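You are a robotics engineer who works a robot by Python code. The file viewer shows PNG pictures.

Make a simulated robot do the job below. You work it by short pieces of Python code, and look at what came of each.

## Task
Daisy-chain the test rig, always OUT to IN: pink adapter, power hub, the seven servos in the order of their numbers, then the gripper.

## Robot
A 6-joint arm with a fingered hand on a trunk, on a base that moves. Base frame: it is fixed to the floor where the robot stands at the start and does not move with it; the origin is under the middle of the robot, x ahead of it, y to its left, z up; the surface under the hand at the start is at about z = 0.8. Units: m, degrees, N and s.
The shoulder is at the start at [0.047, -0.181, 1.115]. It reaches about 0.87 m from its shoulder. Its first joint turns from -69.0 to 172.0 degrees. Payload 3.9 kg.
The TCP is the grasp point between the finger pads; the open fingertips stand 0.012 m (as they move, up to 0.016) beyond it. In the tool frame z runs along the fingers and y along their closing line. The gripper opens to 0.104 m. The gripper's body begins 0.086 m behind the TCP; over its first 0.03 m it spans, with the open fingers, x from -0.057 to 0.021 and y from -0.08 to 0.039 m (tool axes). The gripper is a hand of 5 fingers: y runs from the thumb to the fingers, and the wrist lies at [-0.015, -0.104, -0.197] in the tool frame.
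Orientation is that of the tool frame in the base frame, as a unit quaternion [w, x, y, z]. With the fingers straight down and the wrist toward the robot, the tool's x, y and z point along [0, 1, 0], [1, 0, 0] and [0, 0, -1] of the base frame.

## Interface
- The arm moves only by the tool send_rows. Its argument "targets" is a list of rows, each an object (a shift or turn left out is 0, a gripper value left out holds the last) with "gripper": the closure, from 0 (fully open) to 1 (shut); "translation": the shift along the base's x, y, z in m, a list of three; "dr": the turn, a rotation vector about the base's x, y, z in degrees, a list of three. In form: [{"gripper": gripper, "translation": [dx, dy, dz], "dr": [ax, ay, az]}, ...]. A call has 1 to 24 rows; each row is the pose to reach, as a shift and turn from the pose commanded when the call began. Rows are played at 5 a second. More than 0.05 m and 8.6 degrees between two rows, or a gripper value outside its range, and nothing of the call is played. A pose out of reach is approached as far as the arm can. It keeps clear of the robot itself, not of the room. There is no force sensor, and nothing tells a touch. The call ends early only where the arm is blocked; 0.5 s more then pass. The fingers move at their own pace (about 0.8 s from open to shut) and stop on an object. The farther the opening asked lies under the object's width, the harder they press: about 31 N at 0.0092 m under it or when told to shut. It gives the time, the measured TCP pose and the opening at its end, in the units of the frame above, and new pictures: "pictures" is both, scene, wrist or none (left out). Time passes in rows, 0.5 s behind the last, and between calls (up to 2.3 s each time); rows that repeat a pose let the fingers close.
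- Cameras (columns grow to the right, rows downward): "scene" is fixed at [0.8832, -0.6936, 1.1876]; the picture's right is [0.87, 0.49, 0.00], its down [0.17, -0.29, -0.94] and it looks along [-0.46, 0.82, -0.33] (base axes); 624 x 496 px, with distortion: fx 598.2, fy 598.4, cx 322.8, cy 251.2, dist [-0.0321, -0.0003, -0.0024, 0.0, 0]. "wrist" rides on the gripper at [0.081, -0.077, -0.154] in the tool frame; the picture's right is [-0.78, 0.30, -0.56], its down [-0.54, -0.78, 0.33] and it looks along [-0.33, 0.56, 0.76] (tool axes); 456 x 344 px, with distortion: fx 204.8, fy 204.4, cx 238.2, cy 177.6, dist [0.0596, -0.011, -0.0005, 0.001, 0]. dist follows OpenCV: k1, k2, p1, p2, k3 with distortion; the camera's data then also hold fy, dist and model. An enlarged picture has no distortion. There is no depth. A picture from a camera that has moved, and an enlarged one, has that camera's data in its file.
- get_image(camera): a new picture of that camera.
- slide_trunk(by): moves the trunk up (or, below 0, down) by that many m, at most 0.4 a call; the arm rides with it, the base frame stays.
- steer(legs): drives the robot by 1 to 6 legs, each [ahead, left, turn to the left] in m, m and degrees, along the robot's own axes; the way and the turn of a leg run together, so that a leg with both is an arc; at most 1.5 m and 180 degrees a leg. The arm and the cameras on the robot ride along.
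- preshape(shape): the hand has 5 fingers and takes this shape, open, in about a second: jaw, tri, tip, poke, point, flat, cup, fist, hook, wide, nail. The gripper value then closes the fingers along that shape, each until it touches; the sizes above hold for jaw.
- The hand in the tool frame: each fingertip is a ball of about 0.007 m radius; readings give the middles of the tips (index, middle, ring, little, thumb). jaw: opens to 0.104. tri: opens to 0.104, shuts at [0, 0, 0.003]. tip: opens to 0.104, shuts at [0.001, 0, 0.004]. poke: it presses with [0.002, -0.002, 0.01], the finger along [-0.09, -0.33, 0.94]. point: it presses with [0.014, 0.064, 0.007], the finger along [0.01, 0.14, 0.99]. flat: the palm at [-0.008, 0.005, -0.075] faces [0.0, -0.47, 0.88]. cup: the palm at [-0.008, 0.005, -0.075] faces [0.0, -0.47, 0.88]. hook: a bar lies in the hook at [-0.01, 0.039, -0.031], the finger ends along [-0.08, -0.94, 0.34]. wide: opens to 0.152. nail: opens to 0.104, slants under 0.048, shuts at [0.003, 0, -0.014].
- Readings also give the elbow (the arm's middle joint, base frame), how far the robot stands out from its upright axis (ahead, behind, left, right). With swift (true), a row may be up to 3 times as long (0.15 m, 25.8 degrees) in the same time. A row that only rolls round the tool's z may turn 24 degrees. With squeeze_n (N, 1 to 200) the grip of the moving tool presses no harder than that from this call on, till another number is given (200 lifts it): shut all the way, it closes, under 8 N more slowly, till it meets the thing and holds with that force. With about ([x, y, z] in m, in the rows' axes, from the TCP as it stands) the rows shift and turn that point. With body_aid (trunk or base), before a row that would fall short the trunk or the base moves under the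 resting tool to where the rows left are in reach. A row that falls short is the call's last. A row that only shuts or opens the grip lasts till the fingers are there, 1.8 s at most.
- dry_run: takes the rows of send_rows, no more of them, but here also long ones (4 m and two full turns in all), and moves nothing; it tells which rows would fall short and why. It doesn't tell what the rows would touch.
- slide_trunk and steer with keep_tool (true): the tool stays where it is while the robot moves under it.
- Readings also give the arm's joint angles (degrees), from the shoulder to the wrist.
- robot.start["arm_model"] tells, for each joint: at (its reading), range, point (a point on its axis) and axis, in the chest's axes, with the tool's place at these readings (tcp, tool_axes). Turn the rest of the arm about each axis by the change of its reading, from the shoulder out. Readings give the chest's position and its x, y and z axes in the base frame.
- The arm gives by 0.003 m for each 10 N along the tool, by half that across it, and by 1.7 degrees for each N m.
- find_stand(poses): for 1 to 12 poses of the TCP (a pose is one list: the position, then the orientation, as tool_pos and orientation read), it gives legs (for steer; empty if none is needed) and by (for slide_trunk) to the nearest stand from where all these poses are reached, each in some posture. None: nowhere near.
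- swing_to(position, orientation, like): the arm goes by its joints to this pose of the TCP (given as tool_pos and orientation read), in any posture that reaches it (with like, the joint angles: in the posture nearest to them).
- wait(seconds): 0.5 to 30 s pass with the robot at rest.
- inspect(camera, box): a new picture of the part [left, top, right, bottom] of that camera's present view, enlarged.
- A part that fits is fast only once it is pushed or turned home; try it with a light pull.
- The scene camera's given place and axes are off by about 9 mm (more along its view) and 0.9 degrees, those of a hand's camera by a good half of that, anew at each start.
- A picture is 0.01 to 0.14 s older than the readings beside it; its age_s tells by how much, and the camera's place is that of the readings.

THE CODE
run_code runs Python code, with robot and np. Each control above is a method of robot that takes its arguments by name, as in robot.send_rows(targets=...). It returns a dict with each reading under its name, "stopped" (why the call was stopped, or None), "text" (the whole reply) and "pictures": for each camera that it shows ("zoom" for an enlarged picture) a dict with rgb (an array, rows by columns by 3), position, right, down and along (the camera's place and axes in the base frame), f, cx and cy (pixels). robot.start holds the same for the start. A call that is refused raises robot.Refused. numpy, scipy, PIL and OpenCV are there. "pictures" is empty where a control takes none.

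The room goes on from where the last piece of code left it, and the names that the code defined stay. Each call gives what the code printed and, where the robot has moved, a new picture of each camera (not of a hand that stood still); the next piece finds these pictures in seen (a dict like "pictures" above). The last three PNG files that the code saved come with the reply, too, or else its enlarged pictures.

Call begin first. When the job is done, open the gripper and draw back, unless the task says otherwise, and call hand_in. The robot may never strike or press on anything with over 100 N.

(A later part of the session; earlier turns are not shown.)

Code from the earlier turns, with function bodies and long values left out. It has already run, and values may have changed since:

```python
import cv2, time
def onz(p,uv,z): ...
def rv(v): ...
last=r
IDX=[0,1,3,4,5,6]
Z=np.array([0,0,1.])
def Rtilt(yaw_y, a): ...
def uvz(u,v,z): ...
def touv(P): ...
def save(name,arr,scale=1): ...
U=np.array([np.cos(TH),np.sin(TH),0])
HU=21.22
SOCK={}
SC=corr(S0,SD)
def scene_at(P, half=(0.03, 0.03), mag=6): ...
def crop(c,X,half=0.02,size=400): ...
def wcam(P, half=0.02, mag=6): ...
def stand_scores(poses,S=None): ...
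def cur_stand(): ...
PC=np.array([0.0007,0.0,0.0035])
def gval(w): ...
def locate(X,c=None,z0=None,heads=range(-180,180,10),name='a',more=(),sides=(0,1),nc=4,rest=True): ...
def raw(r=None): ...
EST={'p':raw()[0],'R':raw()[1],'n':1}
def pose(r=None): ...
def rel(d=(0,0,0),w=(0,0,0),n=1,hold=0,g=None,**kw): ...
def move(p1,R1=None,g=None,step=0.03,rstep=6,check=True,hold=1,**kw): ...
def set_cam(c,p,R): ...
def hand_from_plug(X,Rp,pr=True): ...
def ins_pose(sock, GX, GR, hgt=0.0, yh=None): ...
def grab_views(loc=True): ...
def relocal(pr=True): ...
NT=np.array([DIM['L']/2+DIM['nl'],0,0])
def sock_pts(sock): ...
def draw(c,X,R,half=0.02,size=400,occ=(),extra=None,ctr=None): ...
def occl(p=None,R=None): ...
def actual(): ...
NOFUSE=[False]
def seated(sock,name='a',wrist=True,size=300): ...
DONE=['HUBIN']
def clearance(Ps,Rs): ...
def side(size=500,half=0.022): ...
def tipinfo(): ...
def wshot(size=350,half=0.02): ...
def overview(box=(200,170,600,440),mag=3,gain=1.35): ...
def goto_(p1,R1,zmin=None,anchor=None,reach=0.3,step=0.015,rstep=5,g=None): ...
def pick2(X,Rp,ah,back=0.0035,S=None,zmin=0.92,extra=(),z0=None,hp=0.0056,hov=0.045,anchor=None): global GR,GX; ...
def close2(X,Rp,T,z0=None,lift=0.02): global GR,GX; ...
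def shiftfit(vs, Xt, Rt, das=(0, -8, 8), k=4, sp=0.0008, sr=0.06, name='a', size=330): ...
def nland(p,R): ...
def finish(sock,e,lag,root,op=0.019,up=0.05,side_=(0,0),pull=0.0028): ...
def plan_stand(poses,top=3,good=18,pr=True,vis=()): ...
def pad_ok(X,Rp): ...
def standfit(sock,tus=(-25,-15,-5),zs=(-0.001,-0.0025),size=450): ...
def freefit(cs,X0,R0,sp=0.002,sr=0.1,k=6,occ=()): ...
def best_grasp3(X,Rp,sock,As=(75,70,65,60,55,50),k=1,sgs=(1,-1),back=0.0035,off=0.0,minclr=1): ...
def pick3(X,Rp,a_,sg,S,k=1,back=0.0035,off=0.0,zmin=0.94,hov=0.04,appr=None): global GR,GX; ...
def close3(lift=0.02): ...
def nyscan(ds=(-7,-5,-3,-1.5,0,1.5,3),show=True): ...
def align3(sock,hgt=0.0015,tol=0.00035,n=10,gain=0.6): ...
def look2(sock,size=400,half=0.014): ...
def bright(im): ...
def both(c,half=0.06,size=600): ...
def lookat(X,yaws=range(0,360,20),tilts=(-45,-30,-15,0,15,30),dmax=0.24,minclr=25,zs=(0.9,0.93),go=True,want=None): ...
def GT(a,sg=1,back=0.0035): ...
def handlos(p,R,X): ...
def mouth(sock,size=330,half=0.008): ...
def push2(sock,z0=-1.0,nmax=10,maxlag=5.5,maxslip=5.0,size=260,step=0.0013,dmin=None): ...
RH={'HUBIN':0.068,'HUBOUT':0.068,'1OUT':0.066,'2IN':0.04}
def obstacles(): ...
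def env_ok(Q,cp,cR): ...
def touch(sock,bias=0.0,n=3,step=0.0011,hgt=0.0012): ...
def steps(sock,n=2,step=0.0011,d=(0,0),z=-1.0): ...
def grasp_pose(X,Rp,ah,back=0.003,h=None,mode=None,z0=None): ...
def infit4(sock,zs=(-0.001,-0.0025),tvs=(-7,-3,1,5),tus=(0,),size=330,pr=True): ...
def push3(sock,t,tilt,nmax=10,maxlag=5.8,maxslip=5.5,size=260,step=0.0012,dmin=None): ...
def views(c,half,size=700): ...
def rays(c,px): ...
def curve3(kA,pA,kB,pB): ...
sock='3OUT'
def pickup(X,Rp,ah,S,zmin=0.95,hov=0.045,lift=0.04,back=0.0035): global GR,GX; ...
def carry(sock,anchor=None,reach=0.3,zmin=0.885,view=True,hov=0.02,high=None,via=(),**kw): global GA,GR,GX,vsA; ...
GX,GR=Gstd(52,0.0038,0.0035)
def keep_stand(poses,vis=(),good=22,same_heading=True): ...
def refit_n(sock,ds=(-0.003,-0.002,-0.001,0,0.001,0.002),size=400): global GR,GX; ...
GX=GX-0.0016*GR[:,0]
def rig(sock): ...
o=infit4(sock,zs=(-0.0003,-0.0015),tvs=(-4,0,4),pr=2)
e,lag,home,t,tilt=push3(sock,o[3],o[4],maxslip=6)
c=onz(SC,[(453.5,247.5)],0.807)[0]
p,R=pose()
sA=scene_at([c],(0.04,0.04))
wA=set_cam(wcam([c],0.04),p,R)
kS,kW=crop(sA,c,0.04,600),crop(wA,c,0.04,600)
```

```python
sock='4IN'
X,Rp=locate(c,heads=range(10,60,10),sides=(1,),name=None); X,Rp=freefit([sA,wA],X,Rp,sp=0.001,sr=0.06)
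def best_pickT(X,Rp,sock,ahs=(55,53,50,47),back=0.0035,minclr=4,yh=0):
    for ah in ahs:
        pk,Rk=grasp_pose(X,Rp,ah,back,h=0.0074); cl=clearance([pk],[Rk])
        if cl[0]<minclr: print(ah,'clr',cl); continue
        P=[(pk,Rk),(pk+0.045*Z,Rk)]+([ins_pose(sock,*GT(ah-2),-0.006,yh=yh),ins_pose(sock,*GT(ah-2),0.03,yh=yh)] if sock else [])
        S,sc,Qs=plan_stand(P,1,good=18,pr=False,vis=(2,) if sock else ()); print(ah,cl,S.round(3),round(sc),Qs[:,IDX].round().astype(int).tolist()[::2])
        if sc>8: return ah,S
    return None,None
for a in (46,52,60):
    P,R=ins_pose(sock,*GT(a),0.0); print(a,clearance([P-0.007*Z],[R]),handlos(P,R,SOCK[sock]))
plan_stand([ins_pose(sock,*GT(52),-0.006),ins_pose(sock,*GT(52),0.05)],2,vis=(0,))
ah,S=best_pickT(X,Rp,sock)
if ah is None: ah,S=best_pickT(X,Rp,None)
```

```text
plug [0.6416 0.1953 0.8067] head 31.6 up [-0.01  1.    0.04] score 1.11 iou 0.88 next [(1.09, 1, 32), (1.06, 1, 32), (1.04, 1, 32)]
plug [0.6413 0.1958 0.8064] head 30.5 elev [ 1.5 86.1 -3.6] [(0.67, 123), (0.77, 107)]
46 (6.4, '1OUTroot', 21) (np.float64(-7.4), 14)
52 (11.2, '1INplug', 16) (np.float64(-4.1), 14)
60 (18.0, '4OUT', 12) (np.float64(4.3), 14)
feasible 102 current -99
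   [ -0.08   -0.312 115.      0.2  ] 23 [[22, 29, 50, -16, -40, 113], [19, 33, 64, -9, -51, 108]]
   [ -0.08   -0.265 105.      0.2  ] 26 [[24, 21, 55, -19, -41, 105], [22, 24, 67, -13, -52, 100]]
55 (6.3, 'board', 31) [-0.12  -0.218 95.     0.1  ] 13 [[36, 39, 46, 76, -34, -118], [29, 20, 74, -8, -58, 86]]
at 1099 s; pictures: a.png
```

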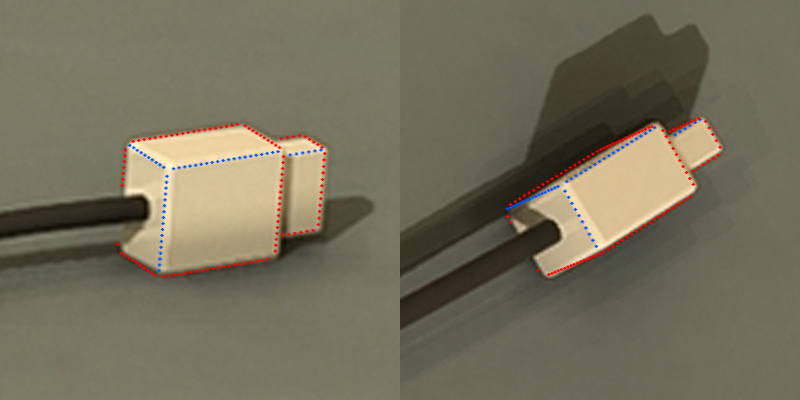

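```python
im,T=pick2(X,Rp,ah,0.0038,S=S,zmin=0.96,hp=0.0058); p,R=pose(); print(T,((p+R@PC-X)@Rp*1000).round(1)); save('a',np.hstack([im,side(350,0.03)]))
```

```text
clr (7.5, 'board', 31)
ride [0.61 0.09 1.08] -> [0.58 0.18 0.95]
stand [-0.124 -0.219 95.     0.1  ]
hand corr [-0.5  0.3 -0.1] [(59, 63)]
hand corr [-0.2 -0.3  0.4] [(59, 65)]
hand corr [-0.5  0.   0.2] [(61, 68)]
final off [0.4 0.5 0.3]
True [-3.1  1.2 -1.3]
at 1110 s; pictures: scene, wrist, a.png
```

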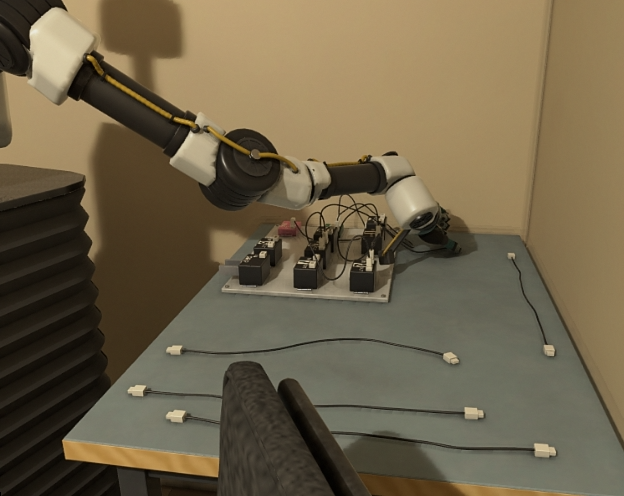

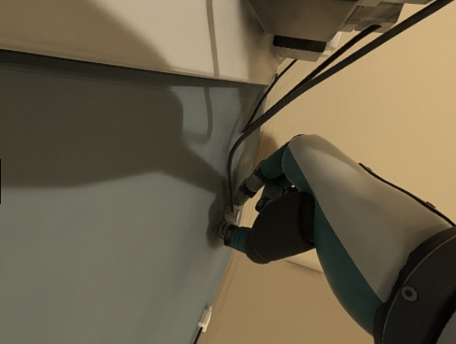

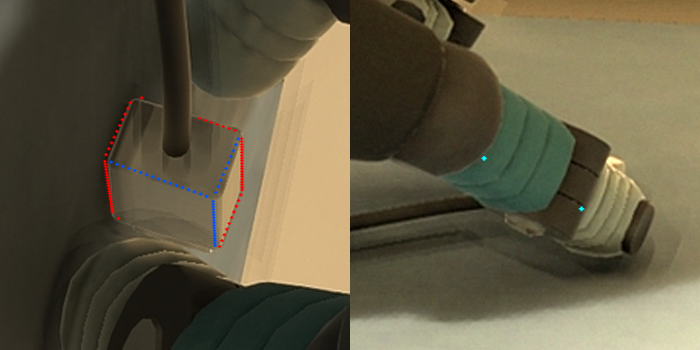

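```python
rel(-0.0007*Rp[:,0],n=1,hold=1); hand_from_plug(X,Rp)
close2(X,Rp,True); rel(0.04*Z,n=4,hold=1); print(tipinfo()); save('a',np.hstack([wshot(400),side(400)]))
```

```text
hand corr [-0.4  0.   0.1] [(63, 68)]
idx [0.7, 7.4, 6.5] th [0.2, -10.4, 2.5] d 18.3 w 0.1
idx [0.7, 7.4, 6.5] th [-0.8, -11.2, 3.4] d 18.9 w 1.7
in hand [ 0.1 -1.2  7. ] T a 53.6 n.y 0.0 roll 0.0 pinch in plug [-3.2  1.6 -1.2] 
idx [0.7, 7.4, 6.5] th [-0.8, -11.2, 3.4] d 18.9 w 1.7
at 1115 s; pictures: scene, wrist, a.png
```

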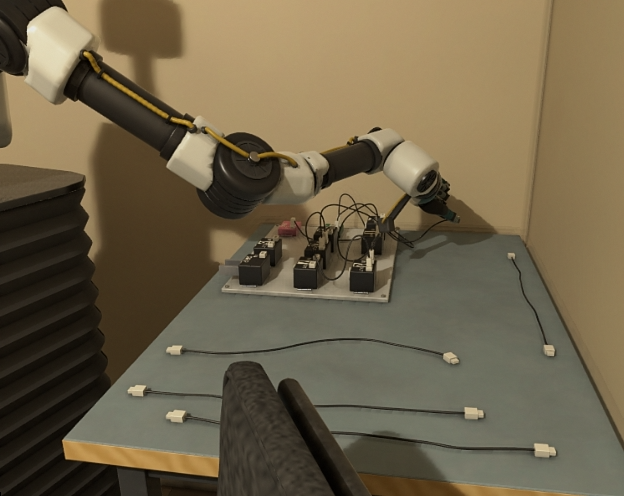

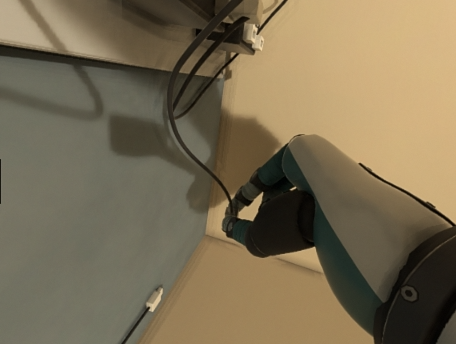

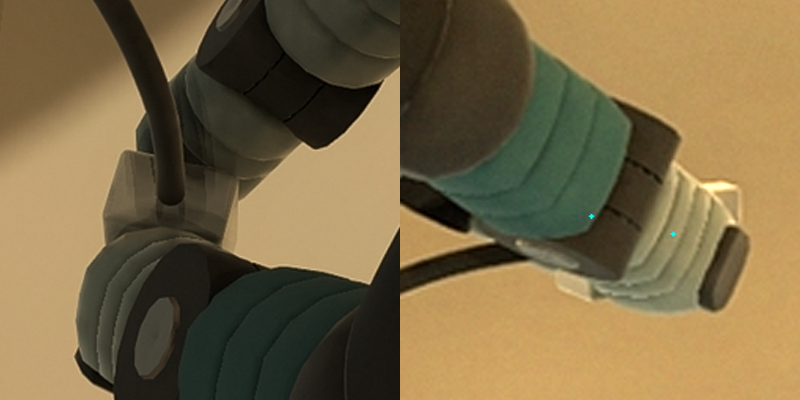

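```python
def held():
    f=np.array(last['fingertips']); return np.linalg.norm(f[0]-f[4])>(0.0148 if abs(GR[1,2])>abs(GR[1,1]) else 0.0185)
anchor=SOCK['3OUT']+0.03*Z
def gview(size=330,**kw):
    global GX,GR
    vs=grab_views(); GX,GR=shiftfit(vs,GX,GR,name=None,**kw); oc=occl(np.zeros(3),np.eye(3)); return [draw(c,GX,GR,0.016,size,occ=oc) for c in vs]
W=[(uvz(0.62,0.18,0.91),Rtilt(HU+95,25)),(uvz(0.57,0.19,0.92),Rtilt(HU+55,-10)),(uvz(0.555,0.2,1.03),Rtilt(HU+45,-10)),(uvz(0.46,0.24,1.02),Rtilt(HU+20,-25)),ins_pose(sock,GX,GR,0.06)]
print([round(stand_scores([w],cur_stand()[None])[0][0]) for w in W],[clearance([a],[b])[0] for a,b in W],[nland(*w) for w in W])
goto_(*W[0],zmin=0.86,anchor=anchor); goto_(*W[1],zmin=0.9,anchor=anchor); print(tipinfo()); ims=gview(); save('a',np.hstack(ims))
```

```text
[27, 29, 29, 26, 38] [91.3, 62.6, 112.8, 93.0, 50.4] [5, 6, 5, 1, 6]
idx [0.7, 7.4, 6.5] th [-0.8, -11.2, 3.4] d 18.9 w 1.7
reloc [ 0.5  0.1 -0.1] 6 0.11
in hand [ 0.5 -2.2  5.7] T a 53.2 n.y -4.8 roll 5.2 pinch in plug [-2.1  1.3 -1.9] [(0.72, 72), (0.6, 55)]
in hand [ 0.4 -2.2  5.8] T a 52.8 n.y -5.3 roll 6.6 pinch in plug [-2.2  1.4 -1.9] [(0.73, 73), (0.6, 55)]
at 1120 s; pictures: scene, wrist, a.png
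```

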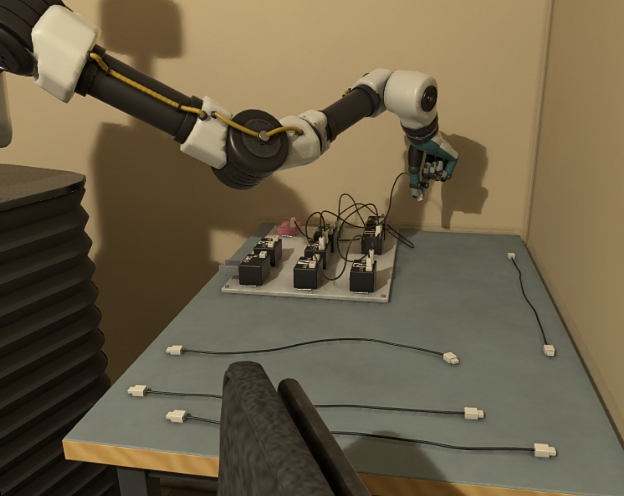

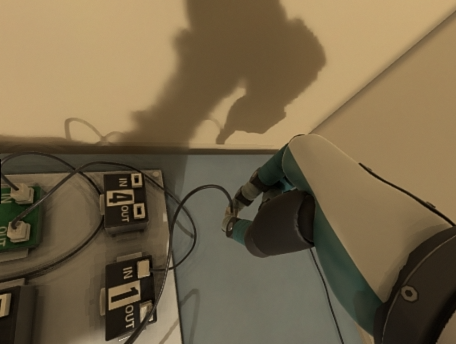

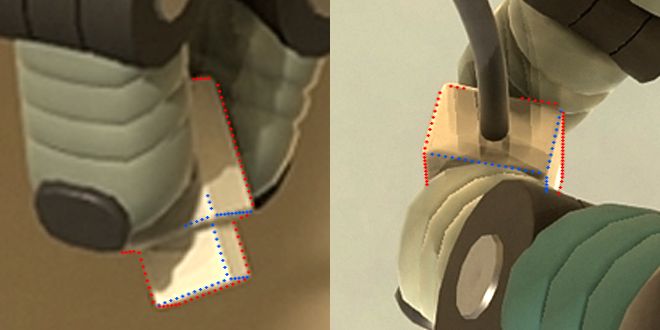

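```python
goto_(*W[2],zmin=0.91,anchor=anchor); a=overview((270,90,500,300),3); goto_(*W[3],zmin=1.0,anchor=anchor); print(tipinfo()); save('a',np.hstack([a,overview((270,90,500,300),3)]))
```

```text
idx [0.7, 7.4, 6.5] th [-0.8, -11.2, 3.4] d 18.9 w 1.7
at 1124 s; pictures: scene, wrist, a.png
```

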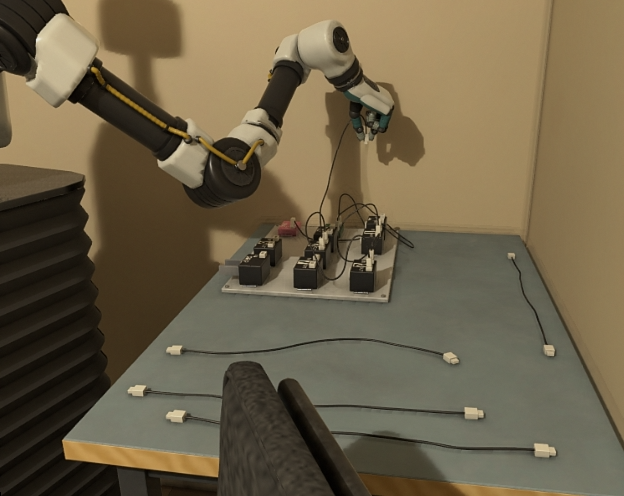

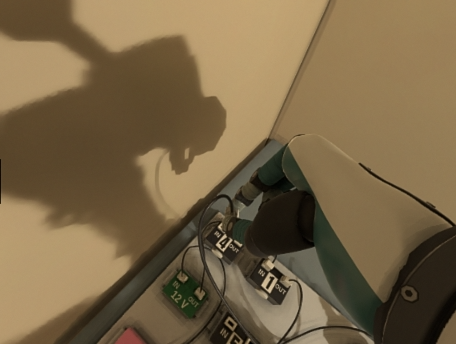

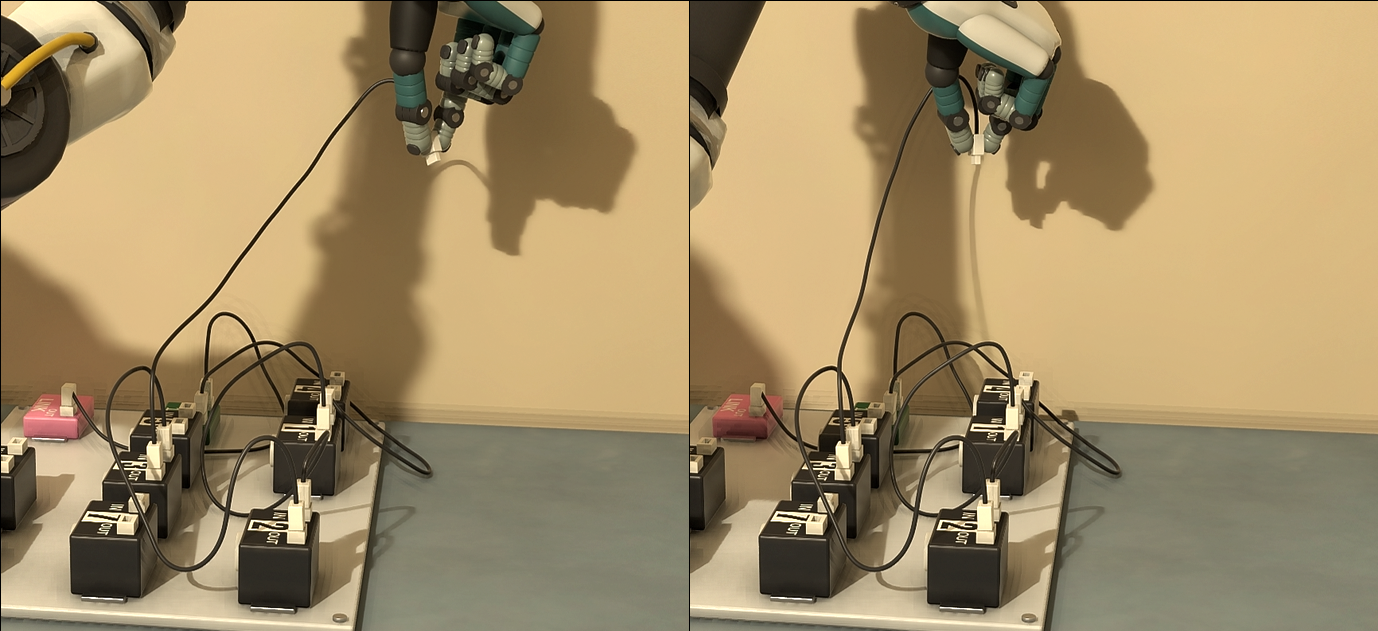

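```python
goto_(*ins_pose(sock,GX,GR,0.06),zmin=0.92,anchor=anchor); print(tipinfo()); carry(sock,anchor,0.3,0.88,view=False); save('a',overview((270,130,450,300),4))
```

```text
idx [0.7, 7.4, 6.5] th [-0.8, -11.2, 3.4] d 18.9 w 1.7
clr (10.0, '1INplug', 16)
reloc [ 1.2 -0.9 -0.4] 2 0.13
idx [0.7, 7.4, 6.5] th [-0.8, -11.2, 3.4] d 18.9 w 1.7
tip-sock [-0.23  0.08 10.04] tilt [3.8 0.3] yaw -1.0 [(0.59, 18), (0.64, 54)] loc 2 | vs rigid [0.5 0.  1.2] tips d 18.9 roll 9.4 ny 0.5
in hand [ 1.1 -2.5  4.7] T a 53.7 n.y -1.4 roll 5.6 pinch in plug [-0.8  1.3 -2.4] 
tip-sock [ 0.09 -0.13  4.27] tilt [-0.5  0.2] yaw -0.3 [(0.3, 1), (0.58, 54)] loc 2 | vs rigid [-0.2  0.  -0. ] tips d 18.9 roll 9.4 ny -3.6
in hand [ 1.  -2.6  4.7] T a 53.8 n.y -2.0 roll 5.3 pinch in plug [-0.9  1.2 -2.5]
at 1129 s; pictures: scene, wrist, b.png, a.png
```

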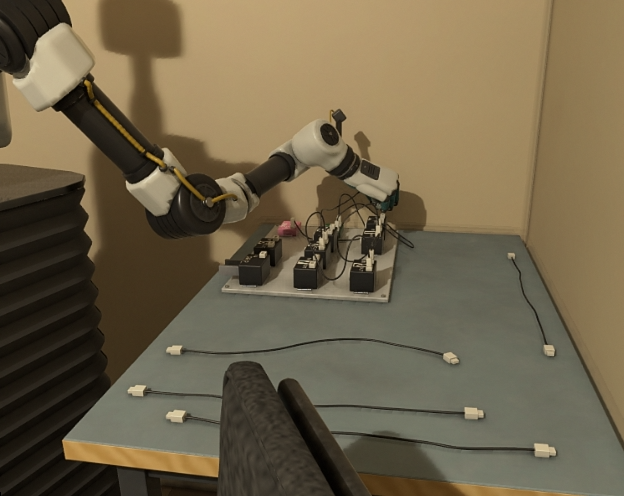

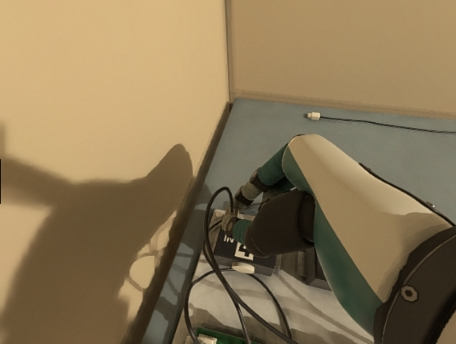

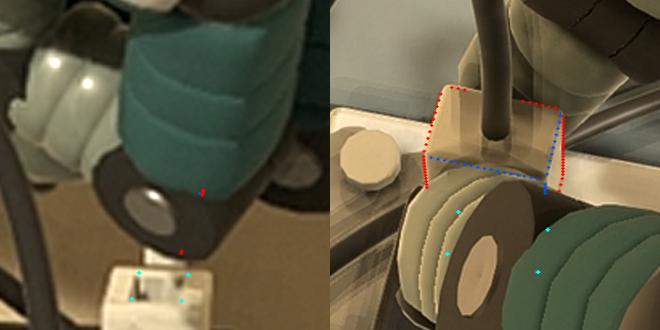

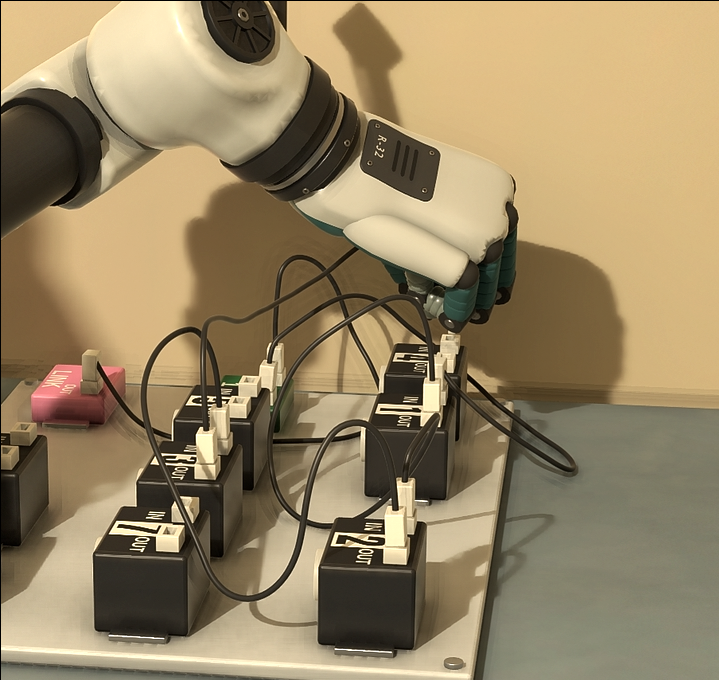

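```python
vsB=None
GX=np.array([0.0004,-0.0022,0.0058]); GRa=GR.copy()
P,R=ins_pose(sock,GX,GR,0.03); goto_(P,R); R1=Rtilt(HU+8,-10); P1=P+uvz(0,-0.01,0.005); print(clearance([P1],[R1]),nland(P1,R1)); goto_(P1,R1,zmin=0.89,anchor=anchor)
vsB=grab_views(); GX,GR=shiftfit(vsB,GX,GR,name=None,das=(0,),sp=0.0006); oc=occl(np.zeros(3),np.eye(3)); ims=[draw(c,GX,GR,0.016,330,occ=oc) for c in vsB]
R2=Rtilt(HU+50,-15); print(clearance([P1],[R2]),nland(P1,R2)); goto_(P1+0.01*Z,R2,zmin=0.89,anchor=anchor); vsC=grab_views()
GX,GR=shiftfit(vsB+vsC,GX,GR,name='a',das=(0,),sp=0.0006)
```

```text
(36.2, 'lwall', 31) 7
reloc [-0.7 -1.   0.7] 6 0.07
in hand [ 0.5 -1.8  6.2] T a 53.9 n.y -2.7 roll 3.5 pinch in plug [-2.3  1.5 -1.6] [(0.67, 89), (0.66, 53)]
in hand [ 0.6 -1.8  6.1] T a 53.8 n.y -2.5 roll 3.6 pinch in plug [-2.3  1.6 -1.6] [(0.67, 90), (0.67, 53)]
(56.9, '4OUT', 4) 9
reloc [ 0.4  0.4 -0.8] 8 0.12
in hand [ 0.5 -1.8  6. ] T a 53.2 n.y -3.1 roll 3.8 pinch in plug [-2.2  1.4 -1.6] [(0.66, 90), (0.65, 53), (0.68, 74), (0.57, 53)]
in hand [ 0.5 -1.8  6. ] T a 53.3 n.y -3.1 roll 3.8 pinch in plug [-2.2  1.4 -1.6] [(0.67, 90), (0.65, 54), (0.7, 74), (0.57, 54)]
at 1134 s; pictures: scene, wrist, a.png
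```

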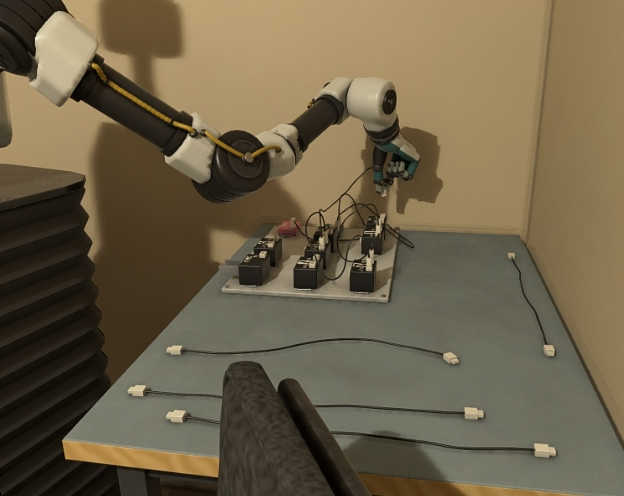

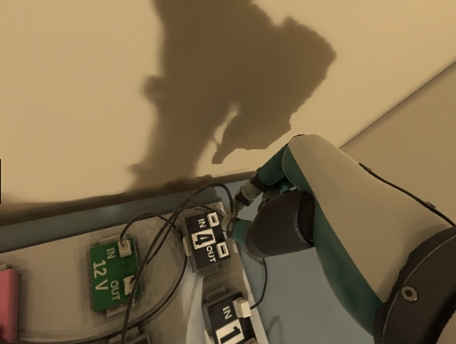

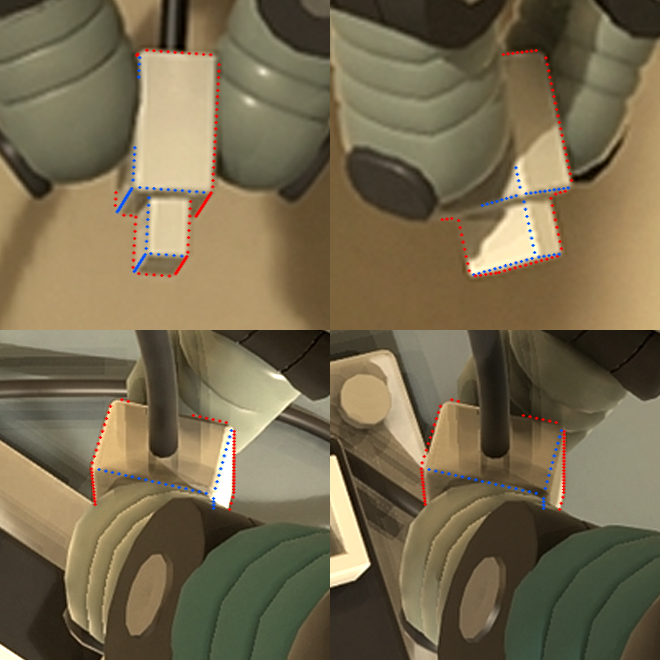

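```python
def ins_t(sock,hgt,tv=0):
    P,R=ins_pose(sock,GX,GR,hgt); tip=P+R@(GX+GR@NT); R2=rv(np.radians(tv)*U)@R; return tip-R2@(GX+GR@NT),R2
goto_(*ins_t(sock,0.025,-3),zmin=0.88,anchor=anchor); relocal(); move(*ins_t(sock,0.008,-3),step=0.006); relocal(); move(*ins_t(sock,0.003,-3),step=0.004); 
def nosedraw(sock,size=400,half=0.008):
    p,R=actual(); X0,R0=p+R@GX,R@GR; c=SOCK[sock]+0.003*Z; s=scene_at([c],(0.015,0.015)); print('tip',(touv(X0+R0@NT-SOCK[sock])*1000).round(2),'lag',(touv(p-pose()[0])*1000).round(1)); return draw(s,X0,R0,half,size,extra=sock_pts(sock),ctr=c)
w=relocal(); print({k:v for k,v in w.items() if k in ('n','e','names','ids')},list(w.keys())); p,R=pose(); wc=set_cam(wcam([SOCK[sock]],0.035),p,R)
save('a',np.hstack([nosedraw(sock),mouth(sock,400),draw(wc,p+R@GX,R@GR,0.035,400,extra=sock_pts(sock),ctr=SOCK[sock])]))
```

```text
reloc [ 0.1 -1.3  0.7] 3 0.06
reloc [ 0.4 -0.3 -0.4] 2 0.17
reloc [ 0.6 -0.9  0. ] 2 0.04
{'n': 2, 'e': 0.035484631615382595} ['position', 'right', 'down', 'along', 'f', 'cx', 'cy', 'age_s', 'rgb', 'tool', 'cam', 'g', 'n', 'e']
tip [ 0.12 -0.65  2.82] lag [ 0.  0. -0.]
at 1138 s; pictures: scene, wrist, a.png
```

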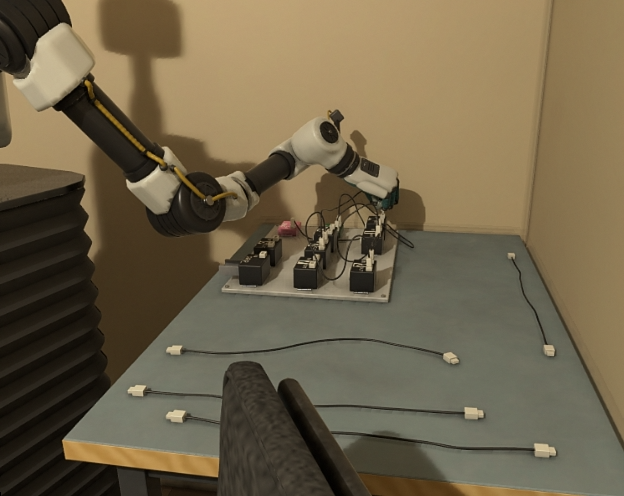

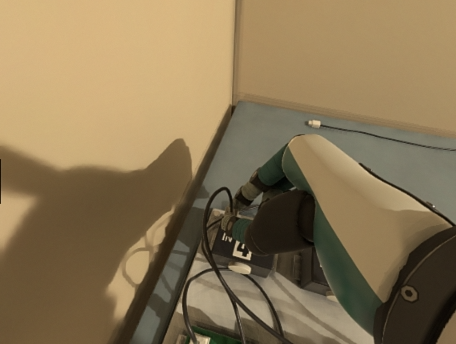

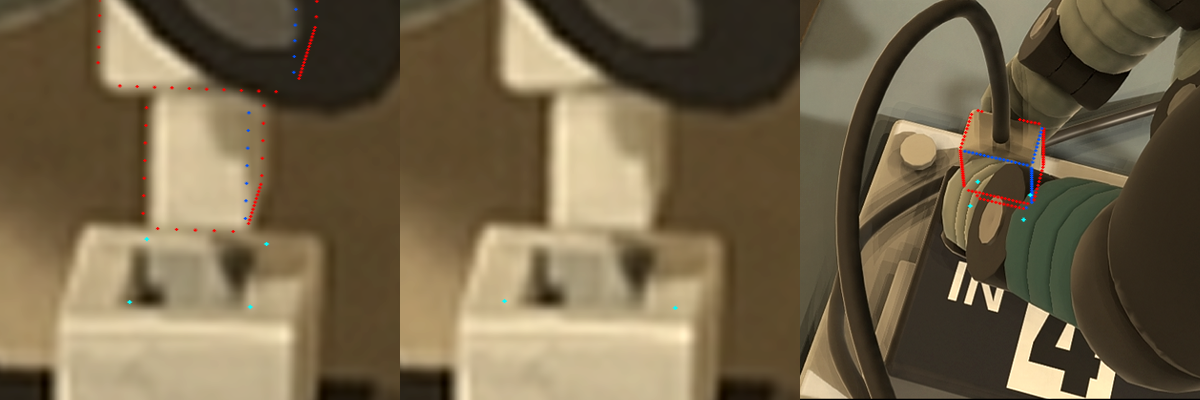

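```python
GX=GX+[0,0.00022,0]; e,lag,t=touch(sock)
```

```text
[ 0.34 -0.66  2.83]; [ 0.51 -0.09  2.72]; [-0.32  0.37  1.8 ]; [-0.2  -0.02  1.54]; 
nose [-0.2  0.1]
rigid [0.9 0.  0.5] lag [1.  0.  0.1] d 18.0 | fit [-0.2  0.7  0.2] tilt [-3. -2.] yaw -0 [0.68, 0.61]
rigid [ 0.5 -0.5 -0.3] lag [ 1.  -0.4  0.4] d 17.8 | fit [-0.3  0.6 -0.2] tilt [-1. -0.] yaw -0 [0.62, 0.57]
rigid [ 0.6 -0.1 -1.2] lag [ 1.3 -0.3  0.6] d 17.8 | fit [-0.4  0.7 -0.2] tilt [-1. -1.] yaw -0 [0.48, 0.58]
rigid [ 0.4  0.1 -1.7] lag [ 1.5 -0.1  1.2] d 17.2 | fit [-0.4  0.8 -0.3] tilt [-1. -0.] yaw -1 [0.58, 0.59]
at 1145 s; pictures: scene, wrist, a.png
```

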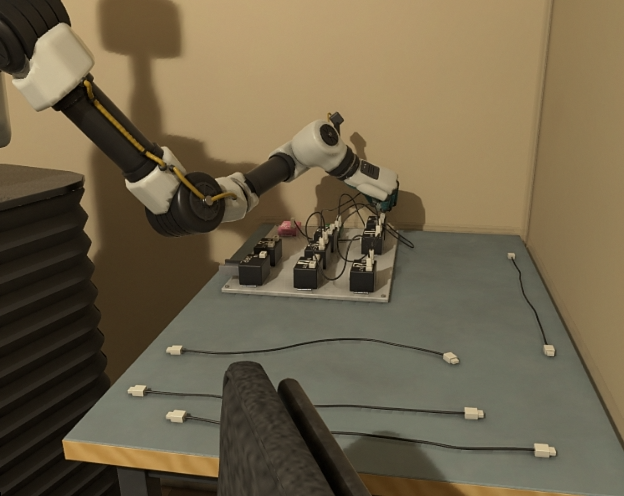

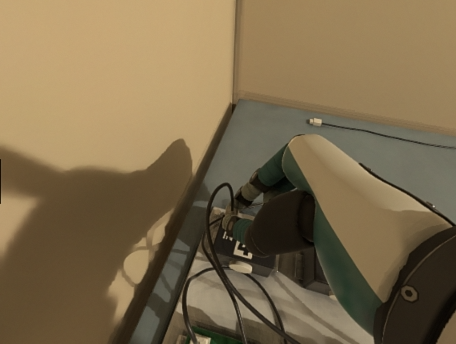

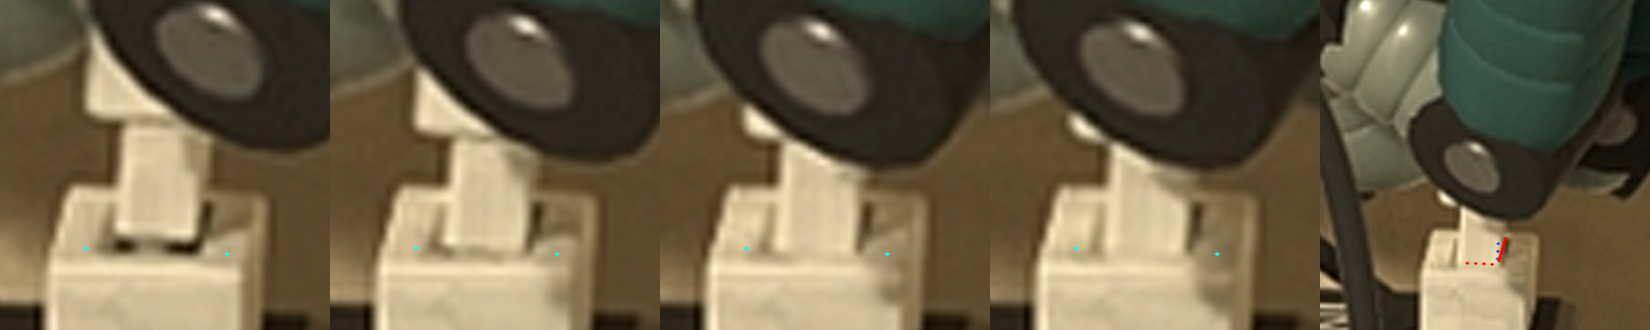

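```python
ims=[]
for k in range(3):
    rel(-0.001*Z,n=2,hold=1); o=infit4(sock,zs=(-0.0005,-0.0018),tvs=(-5,-1,3),pr=2); ims.append(mouth(sock))
save('a',np.hstack(ims+[o[0][:330],o[0][330:]]))
```

```text
rigid [ 0.7  0.5 -2.4] lag [1.7 0.3 1.5] d 17.2 | fit [-0.4  0.4 -0.6] tilt [-1. -3.] yaw -0 [0.63, 0.57] [(12, -3, np.float64(-0.6)), (11, -2, np.float64(-0.4)), (11, -3, np.float64(-1.5))]
rigid [ 0.5 -0.1 -3.1] lag [ 1.6 -0.3  1.8] d 17.2 | fit [-0.4  0.3 -1. ] tilt [-1. -1.] yaw -0 [0.72, 0.57] [(12, -1, np.float64(-1.0)), (12, 0, np.float64(-0.7)), (12, -1, np.float64(-1.6))]
rigid [-1.3 -1.5 -5.2] lag [-0.2 -1.8  0.6] d 17.1 | fit [-0.  -0.3 -2.6] tilt [2. 2.] yaw 1 [0.28, 0.54] [(13, 2, np.float64(-2.6)), (12, 1, np.float64(-2.7)), (6, 2, np.float64(-1.0))]
at 1147 s; pictures: scene, wrist, a.png
```

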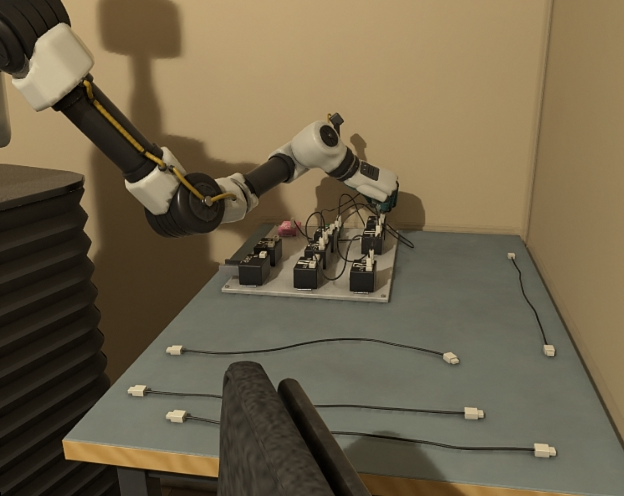

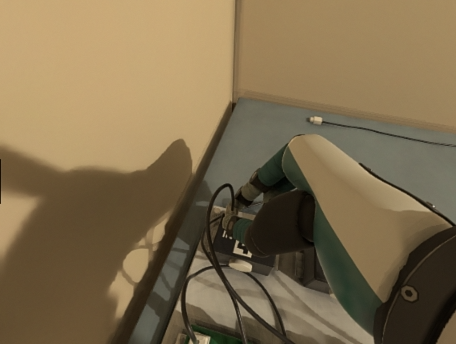

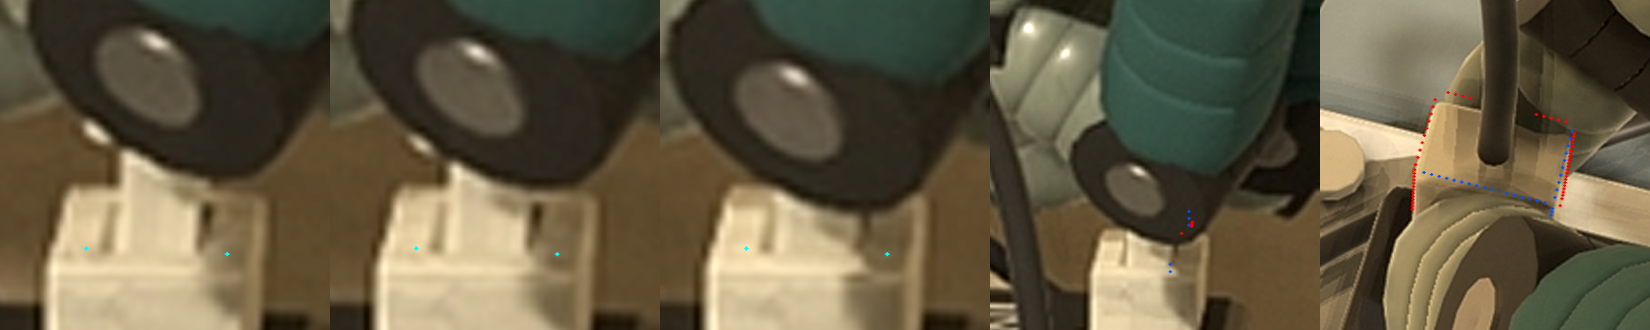

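```python
def scrop(sock,size=400,half=0.02):
    c=SOCK[sock]+0.008*Z; s=scene_at([c],(0.025,0.025)); return crop(s,c,half,size)['rgb']
def track(a,b,box):
    x0,y0,x1,y1=box; T=a[y0:y1,x0:x1].astype(np.float32); r=cv2.matchTemplate(b.astype(np.float32),T,cv2.TM_CCOEFF_NORMED); _,m,_,(x,y)=cv2.minMaxLoc(r); return x-x0,y-y0,round(m,2)
ref=scrop(sock); ims=[]; box=(140,150,240,240)
for k in range(5):
    rel(uvz(0,0.00015,-0.0013),n=2,hold=1); b=scrop(sock); dx,dy,m=track(ref,b,box); print('cmd',-1.3*(k+1),'hand du %.1f dz %.1f'%(dx/10,-dy/9.6),m,tipinfo()); rig(sock); ims.append(np.vstack([cv2.resize(bright(b),(300,300)),wshot(300)]))
save('a',np.hstack(ims))
```

```text
cmd -1.3 hand du 0.4 dz -0.8 0.99 idx [0.7, 7.4, 6.5] th [1.9, -8.9, 1.8] d 17.0 w 1.0
rigid [-1.3  1.5 -5.2] lag [-0.2  1.   1.9] idx [0.7, 7.4, 6.5] th [1.9, -8.9, 1.8] d 17.0 w 1.0 raw [0. 0. 0.]
cmd -2.6 hand du 0.2 dz -0.7 0.99 idx [0.7, 7.4, 6.5] th [1.9, -8.9, 1.8] d 17.0 w 1.1
rigid [-1.4  2.1 -5.3] lag [-0.3  1.5  3.1] idx [0.7, 7.4, 6.5] th [1.9, -8.9, 1.8] d 17.0 w 1.1 raw [0. 0. 0.]
cmd -3.9000000000000004 hand du -0.4 dz -1.0 0.99 idx [0.7, 7.4, 6.5] th [0.1, -10.1, 2.5] d 18.0 w 2.2
rigid [ 0.2  1.1 -5.8] lag [1.3 0.2 3.9] idx [0.7, 7.4, 6.5] th [0.1, -10.1, 2.5] d 18.0 w 2.2 raw [0. 0. 0.]
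cmd -5.2 hand du -0.5 dz -1.8 0.99 idx [1.1, 7.1, 5.1] th [0.7, -10.0, 3.8] d 17.2 w 2.7
rigid [-0.6  1.5 -6.4] lag [0.5 0.5 4.6] idx [1.1, 7.1, 5.1] th [0.7, -10.0, 3.8] d 17.2 w 2.7 raw [0. 0. 0.]
cmd -6.5 hand du -0.5 dz -2.2 0.99 idx [1.1, 7.1, 5.1] th [0.7, -10.0, 3.8] d 17.2 w 2.5
rigid [-0.5  1.4 -6.7] lag [0.6 0.2 5.6] idx [1.1, 7.1, 5.1] th [0.7, -10.0, 3.8] d 17.2 w 2.5 raw [0. 0. 0.]
at 1150 s; pictures: scene, wrist, a.png
```

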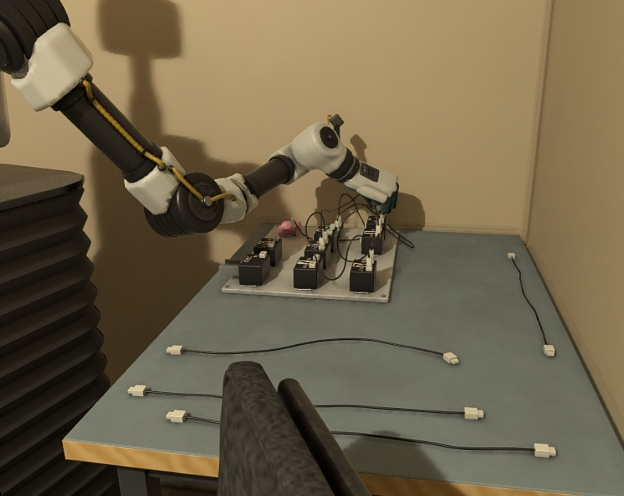

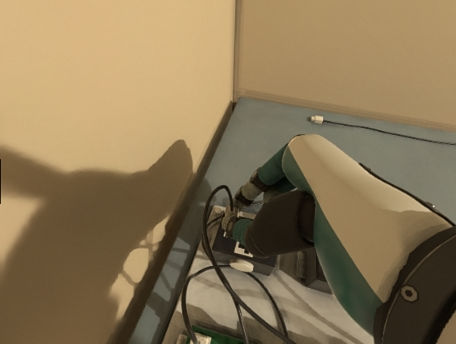

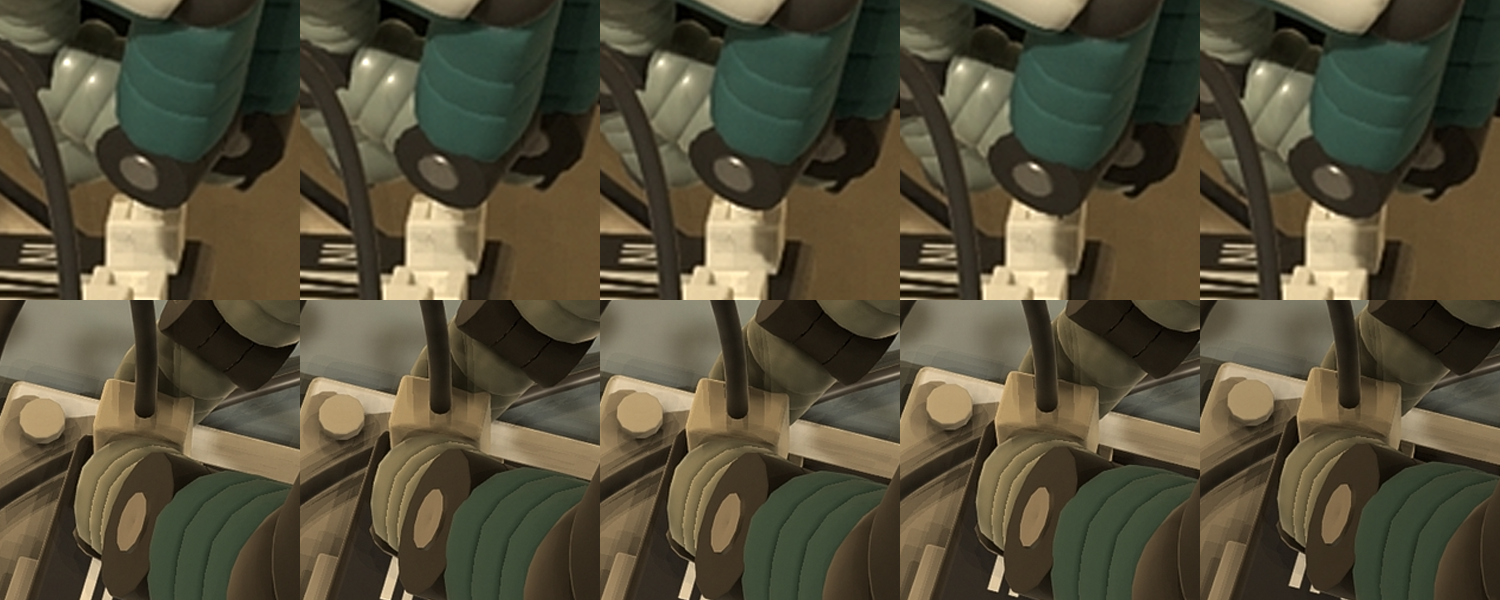

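```python
rel(uvz(0,0,0.0012),n=2,hold=1); e,lag=rig(sock); p,R=actual(); print(clearance([p],[R])); print(last['elbow'] if 'elbow' in last else [k for k in last])
o=infit4(sock,zs=(-0.002,-0.0035,-0.0055),tvs=(-9,-5,-1,3),pr=2,size=400); a=overview((300,140,440,280),5.7)[:800]
save('a',np.hstack([o[0],a[:800]]) if a.shape[0]>=800 else np.hstack([o[0][:a.shape[0]],a]))
```

```text
rigid [ 0.4  0.8 -8.5] lag [ 1.5 -0.3  2.6] idx [1.0, 6.9, 4.8] th [0.7, -10.0, 3.8] d 16.9 w 2.5 raw [0. 0. 0.]
(12.8, '4OUT', 12)
[0.2299, -0.0306, 0.9579]
rigid [ 0.4  0.8 -8.5] lag [ 1.5 -0.3  2.6] d 16.9 | fit [-0.6  0.8 -4.6] tilt [ 2. -1.] yaw 0 [0.25, 0.63] [(16, -1, np.float64(-4.6)), (15, -1, np.float64(-6.0)), (15, 0, np.float64(-4.3))]
at 1151 s; pictures: scene, wrist, a.png
```

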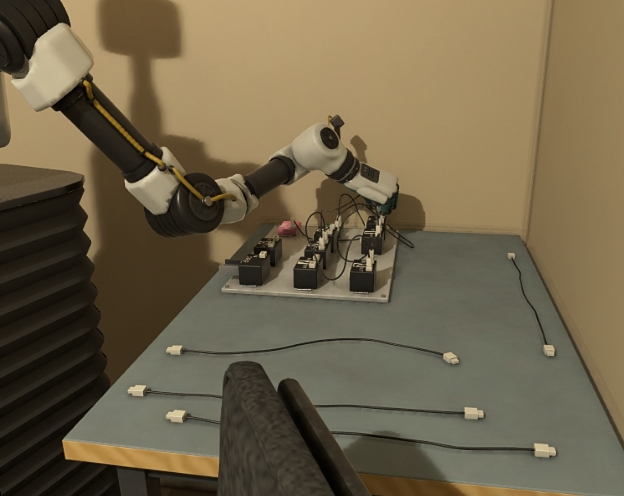

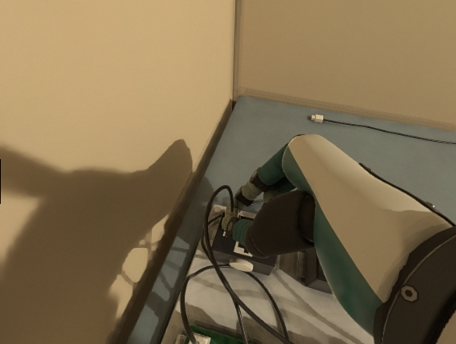

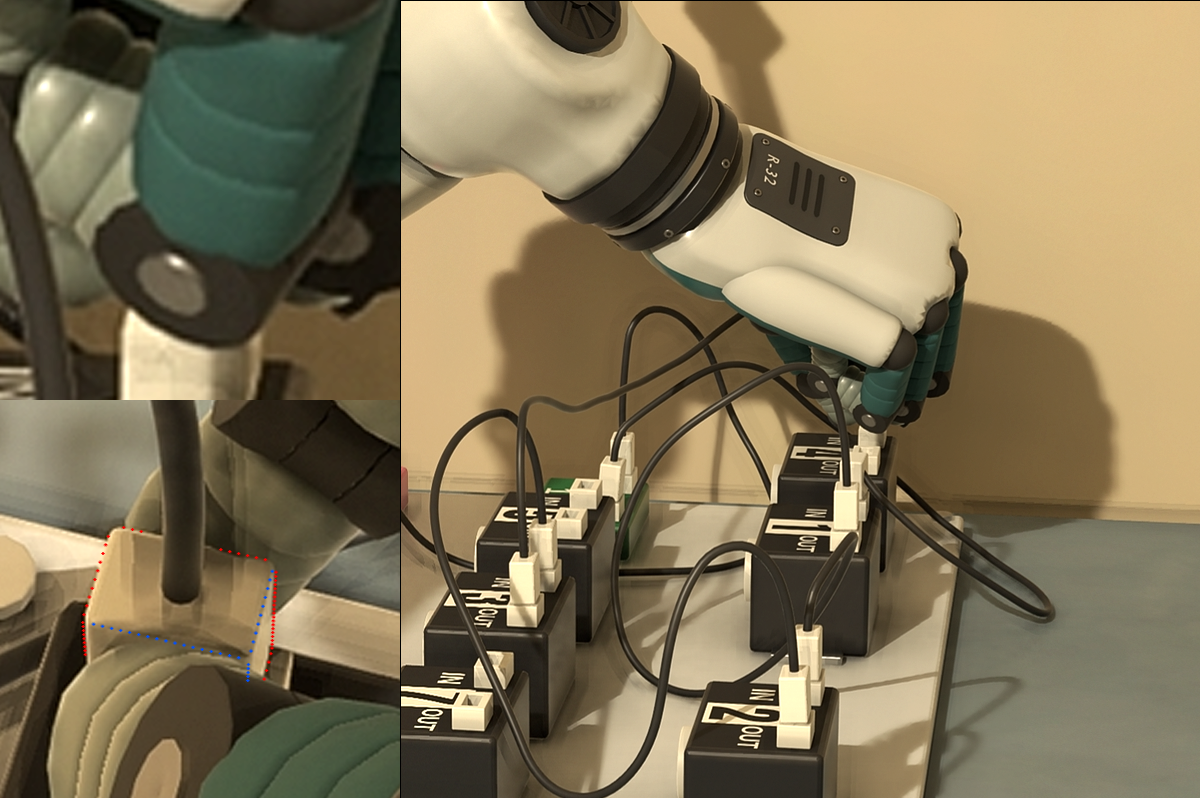

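```python
b=scrop(sock); dx,dy,m=track(ref,b,box); print('hand du %.1f dz %.1f'%(dx/10,-dy/9.6),m)
for k in range(2):
    rel(uvz(0,0,-0.001),n=2,hold=1); b=scrop(sock); dx,dy,m=track(ref,b,box); print('hand du %.1f dz %.1f'%(dx/10,-dy/9.6),m); e,lag=rig(sock)
lag=np.array([0.4,0,lag[2]]); RH['4IN']=0.06
give=0.0017; rel(uvz(*(lag*0.85))/1000+give*Z,n=3,hold=1); b=scrop(sock); dx,dy,m=track(ref,b,box); print('relaxed dz %.1f'%(-dy/9.6))
rel(0.0028*Z,n=3,hold=1); b=scrop(sock); dx,dy,m=track(ref,b,box); print('pull dz %.1f'%(-dy/9.6)); rig(sock)
rel(-0.002*Z,n=2,hold=1); rel(g=gval(0.016),hold=1); NOFUSE[0]=False; EST.update(p=raw()[0],R=raw()[1],n=1)
p,R=pose(); goto_(p-0.012*R[:,2]+0.006*Z,R,step=0.006); p,R=pose(); goto_(p+uvz(0.012,-0.01,0.03),R,step=0.012); e,im=seated(sock,name=None,size=400); save('a',np.hstack([im,mouth(sock,400)]))
```

```text
hand du -0.2 dz -4.3 0.99
hand du -0.3 dz -4.4 0.99
rigid [ 0.4  1.1 -8.8] lag [1.4 0.  3.3] idx [1.0, 6.9, 4.8] th [0.7, -10.0, 3.8] d 16.9 w 2.6 raw [0. 0. 0.]
hand du -0.3 dz -4.6 0.99
rigid [ 0.4  1.1 -8.8] lag [1.4 0.  4.3] idx [1.0, 6.9, 4.8] th [0.7, -10.0, 3.8] d 16.9 w 2.6 raw [0. 0. 0.]
relaxed dz -3.3
pull dz -3.5
rigid [-1.2 -0.6 -6.5] lag [-0.4 -1.6 -1.5] idx [0.3, 8.7, 4.8] th [-0.3, -10.1, 2.6] d 18.9 w 2.2 raw [0. 0. 0.]
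4IN tip [-0.41  0.35 -5.67] tilt [ 0.  -0.9] [(0.55, 80), (0.6, 81)]
at 1160 s; pictures: scene, wrist, a.png
```

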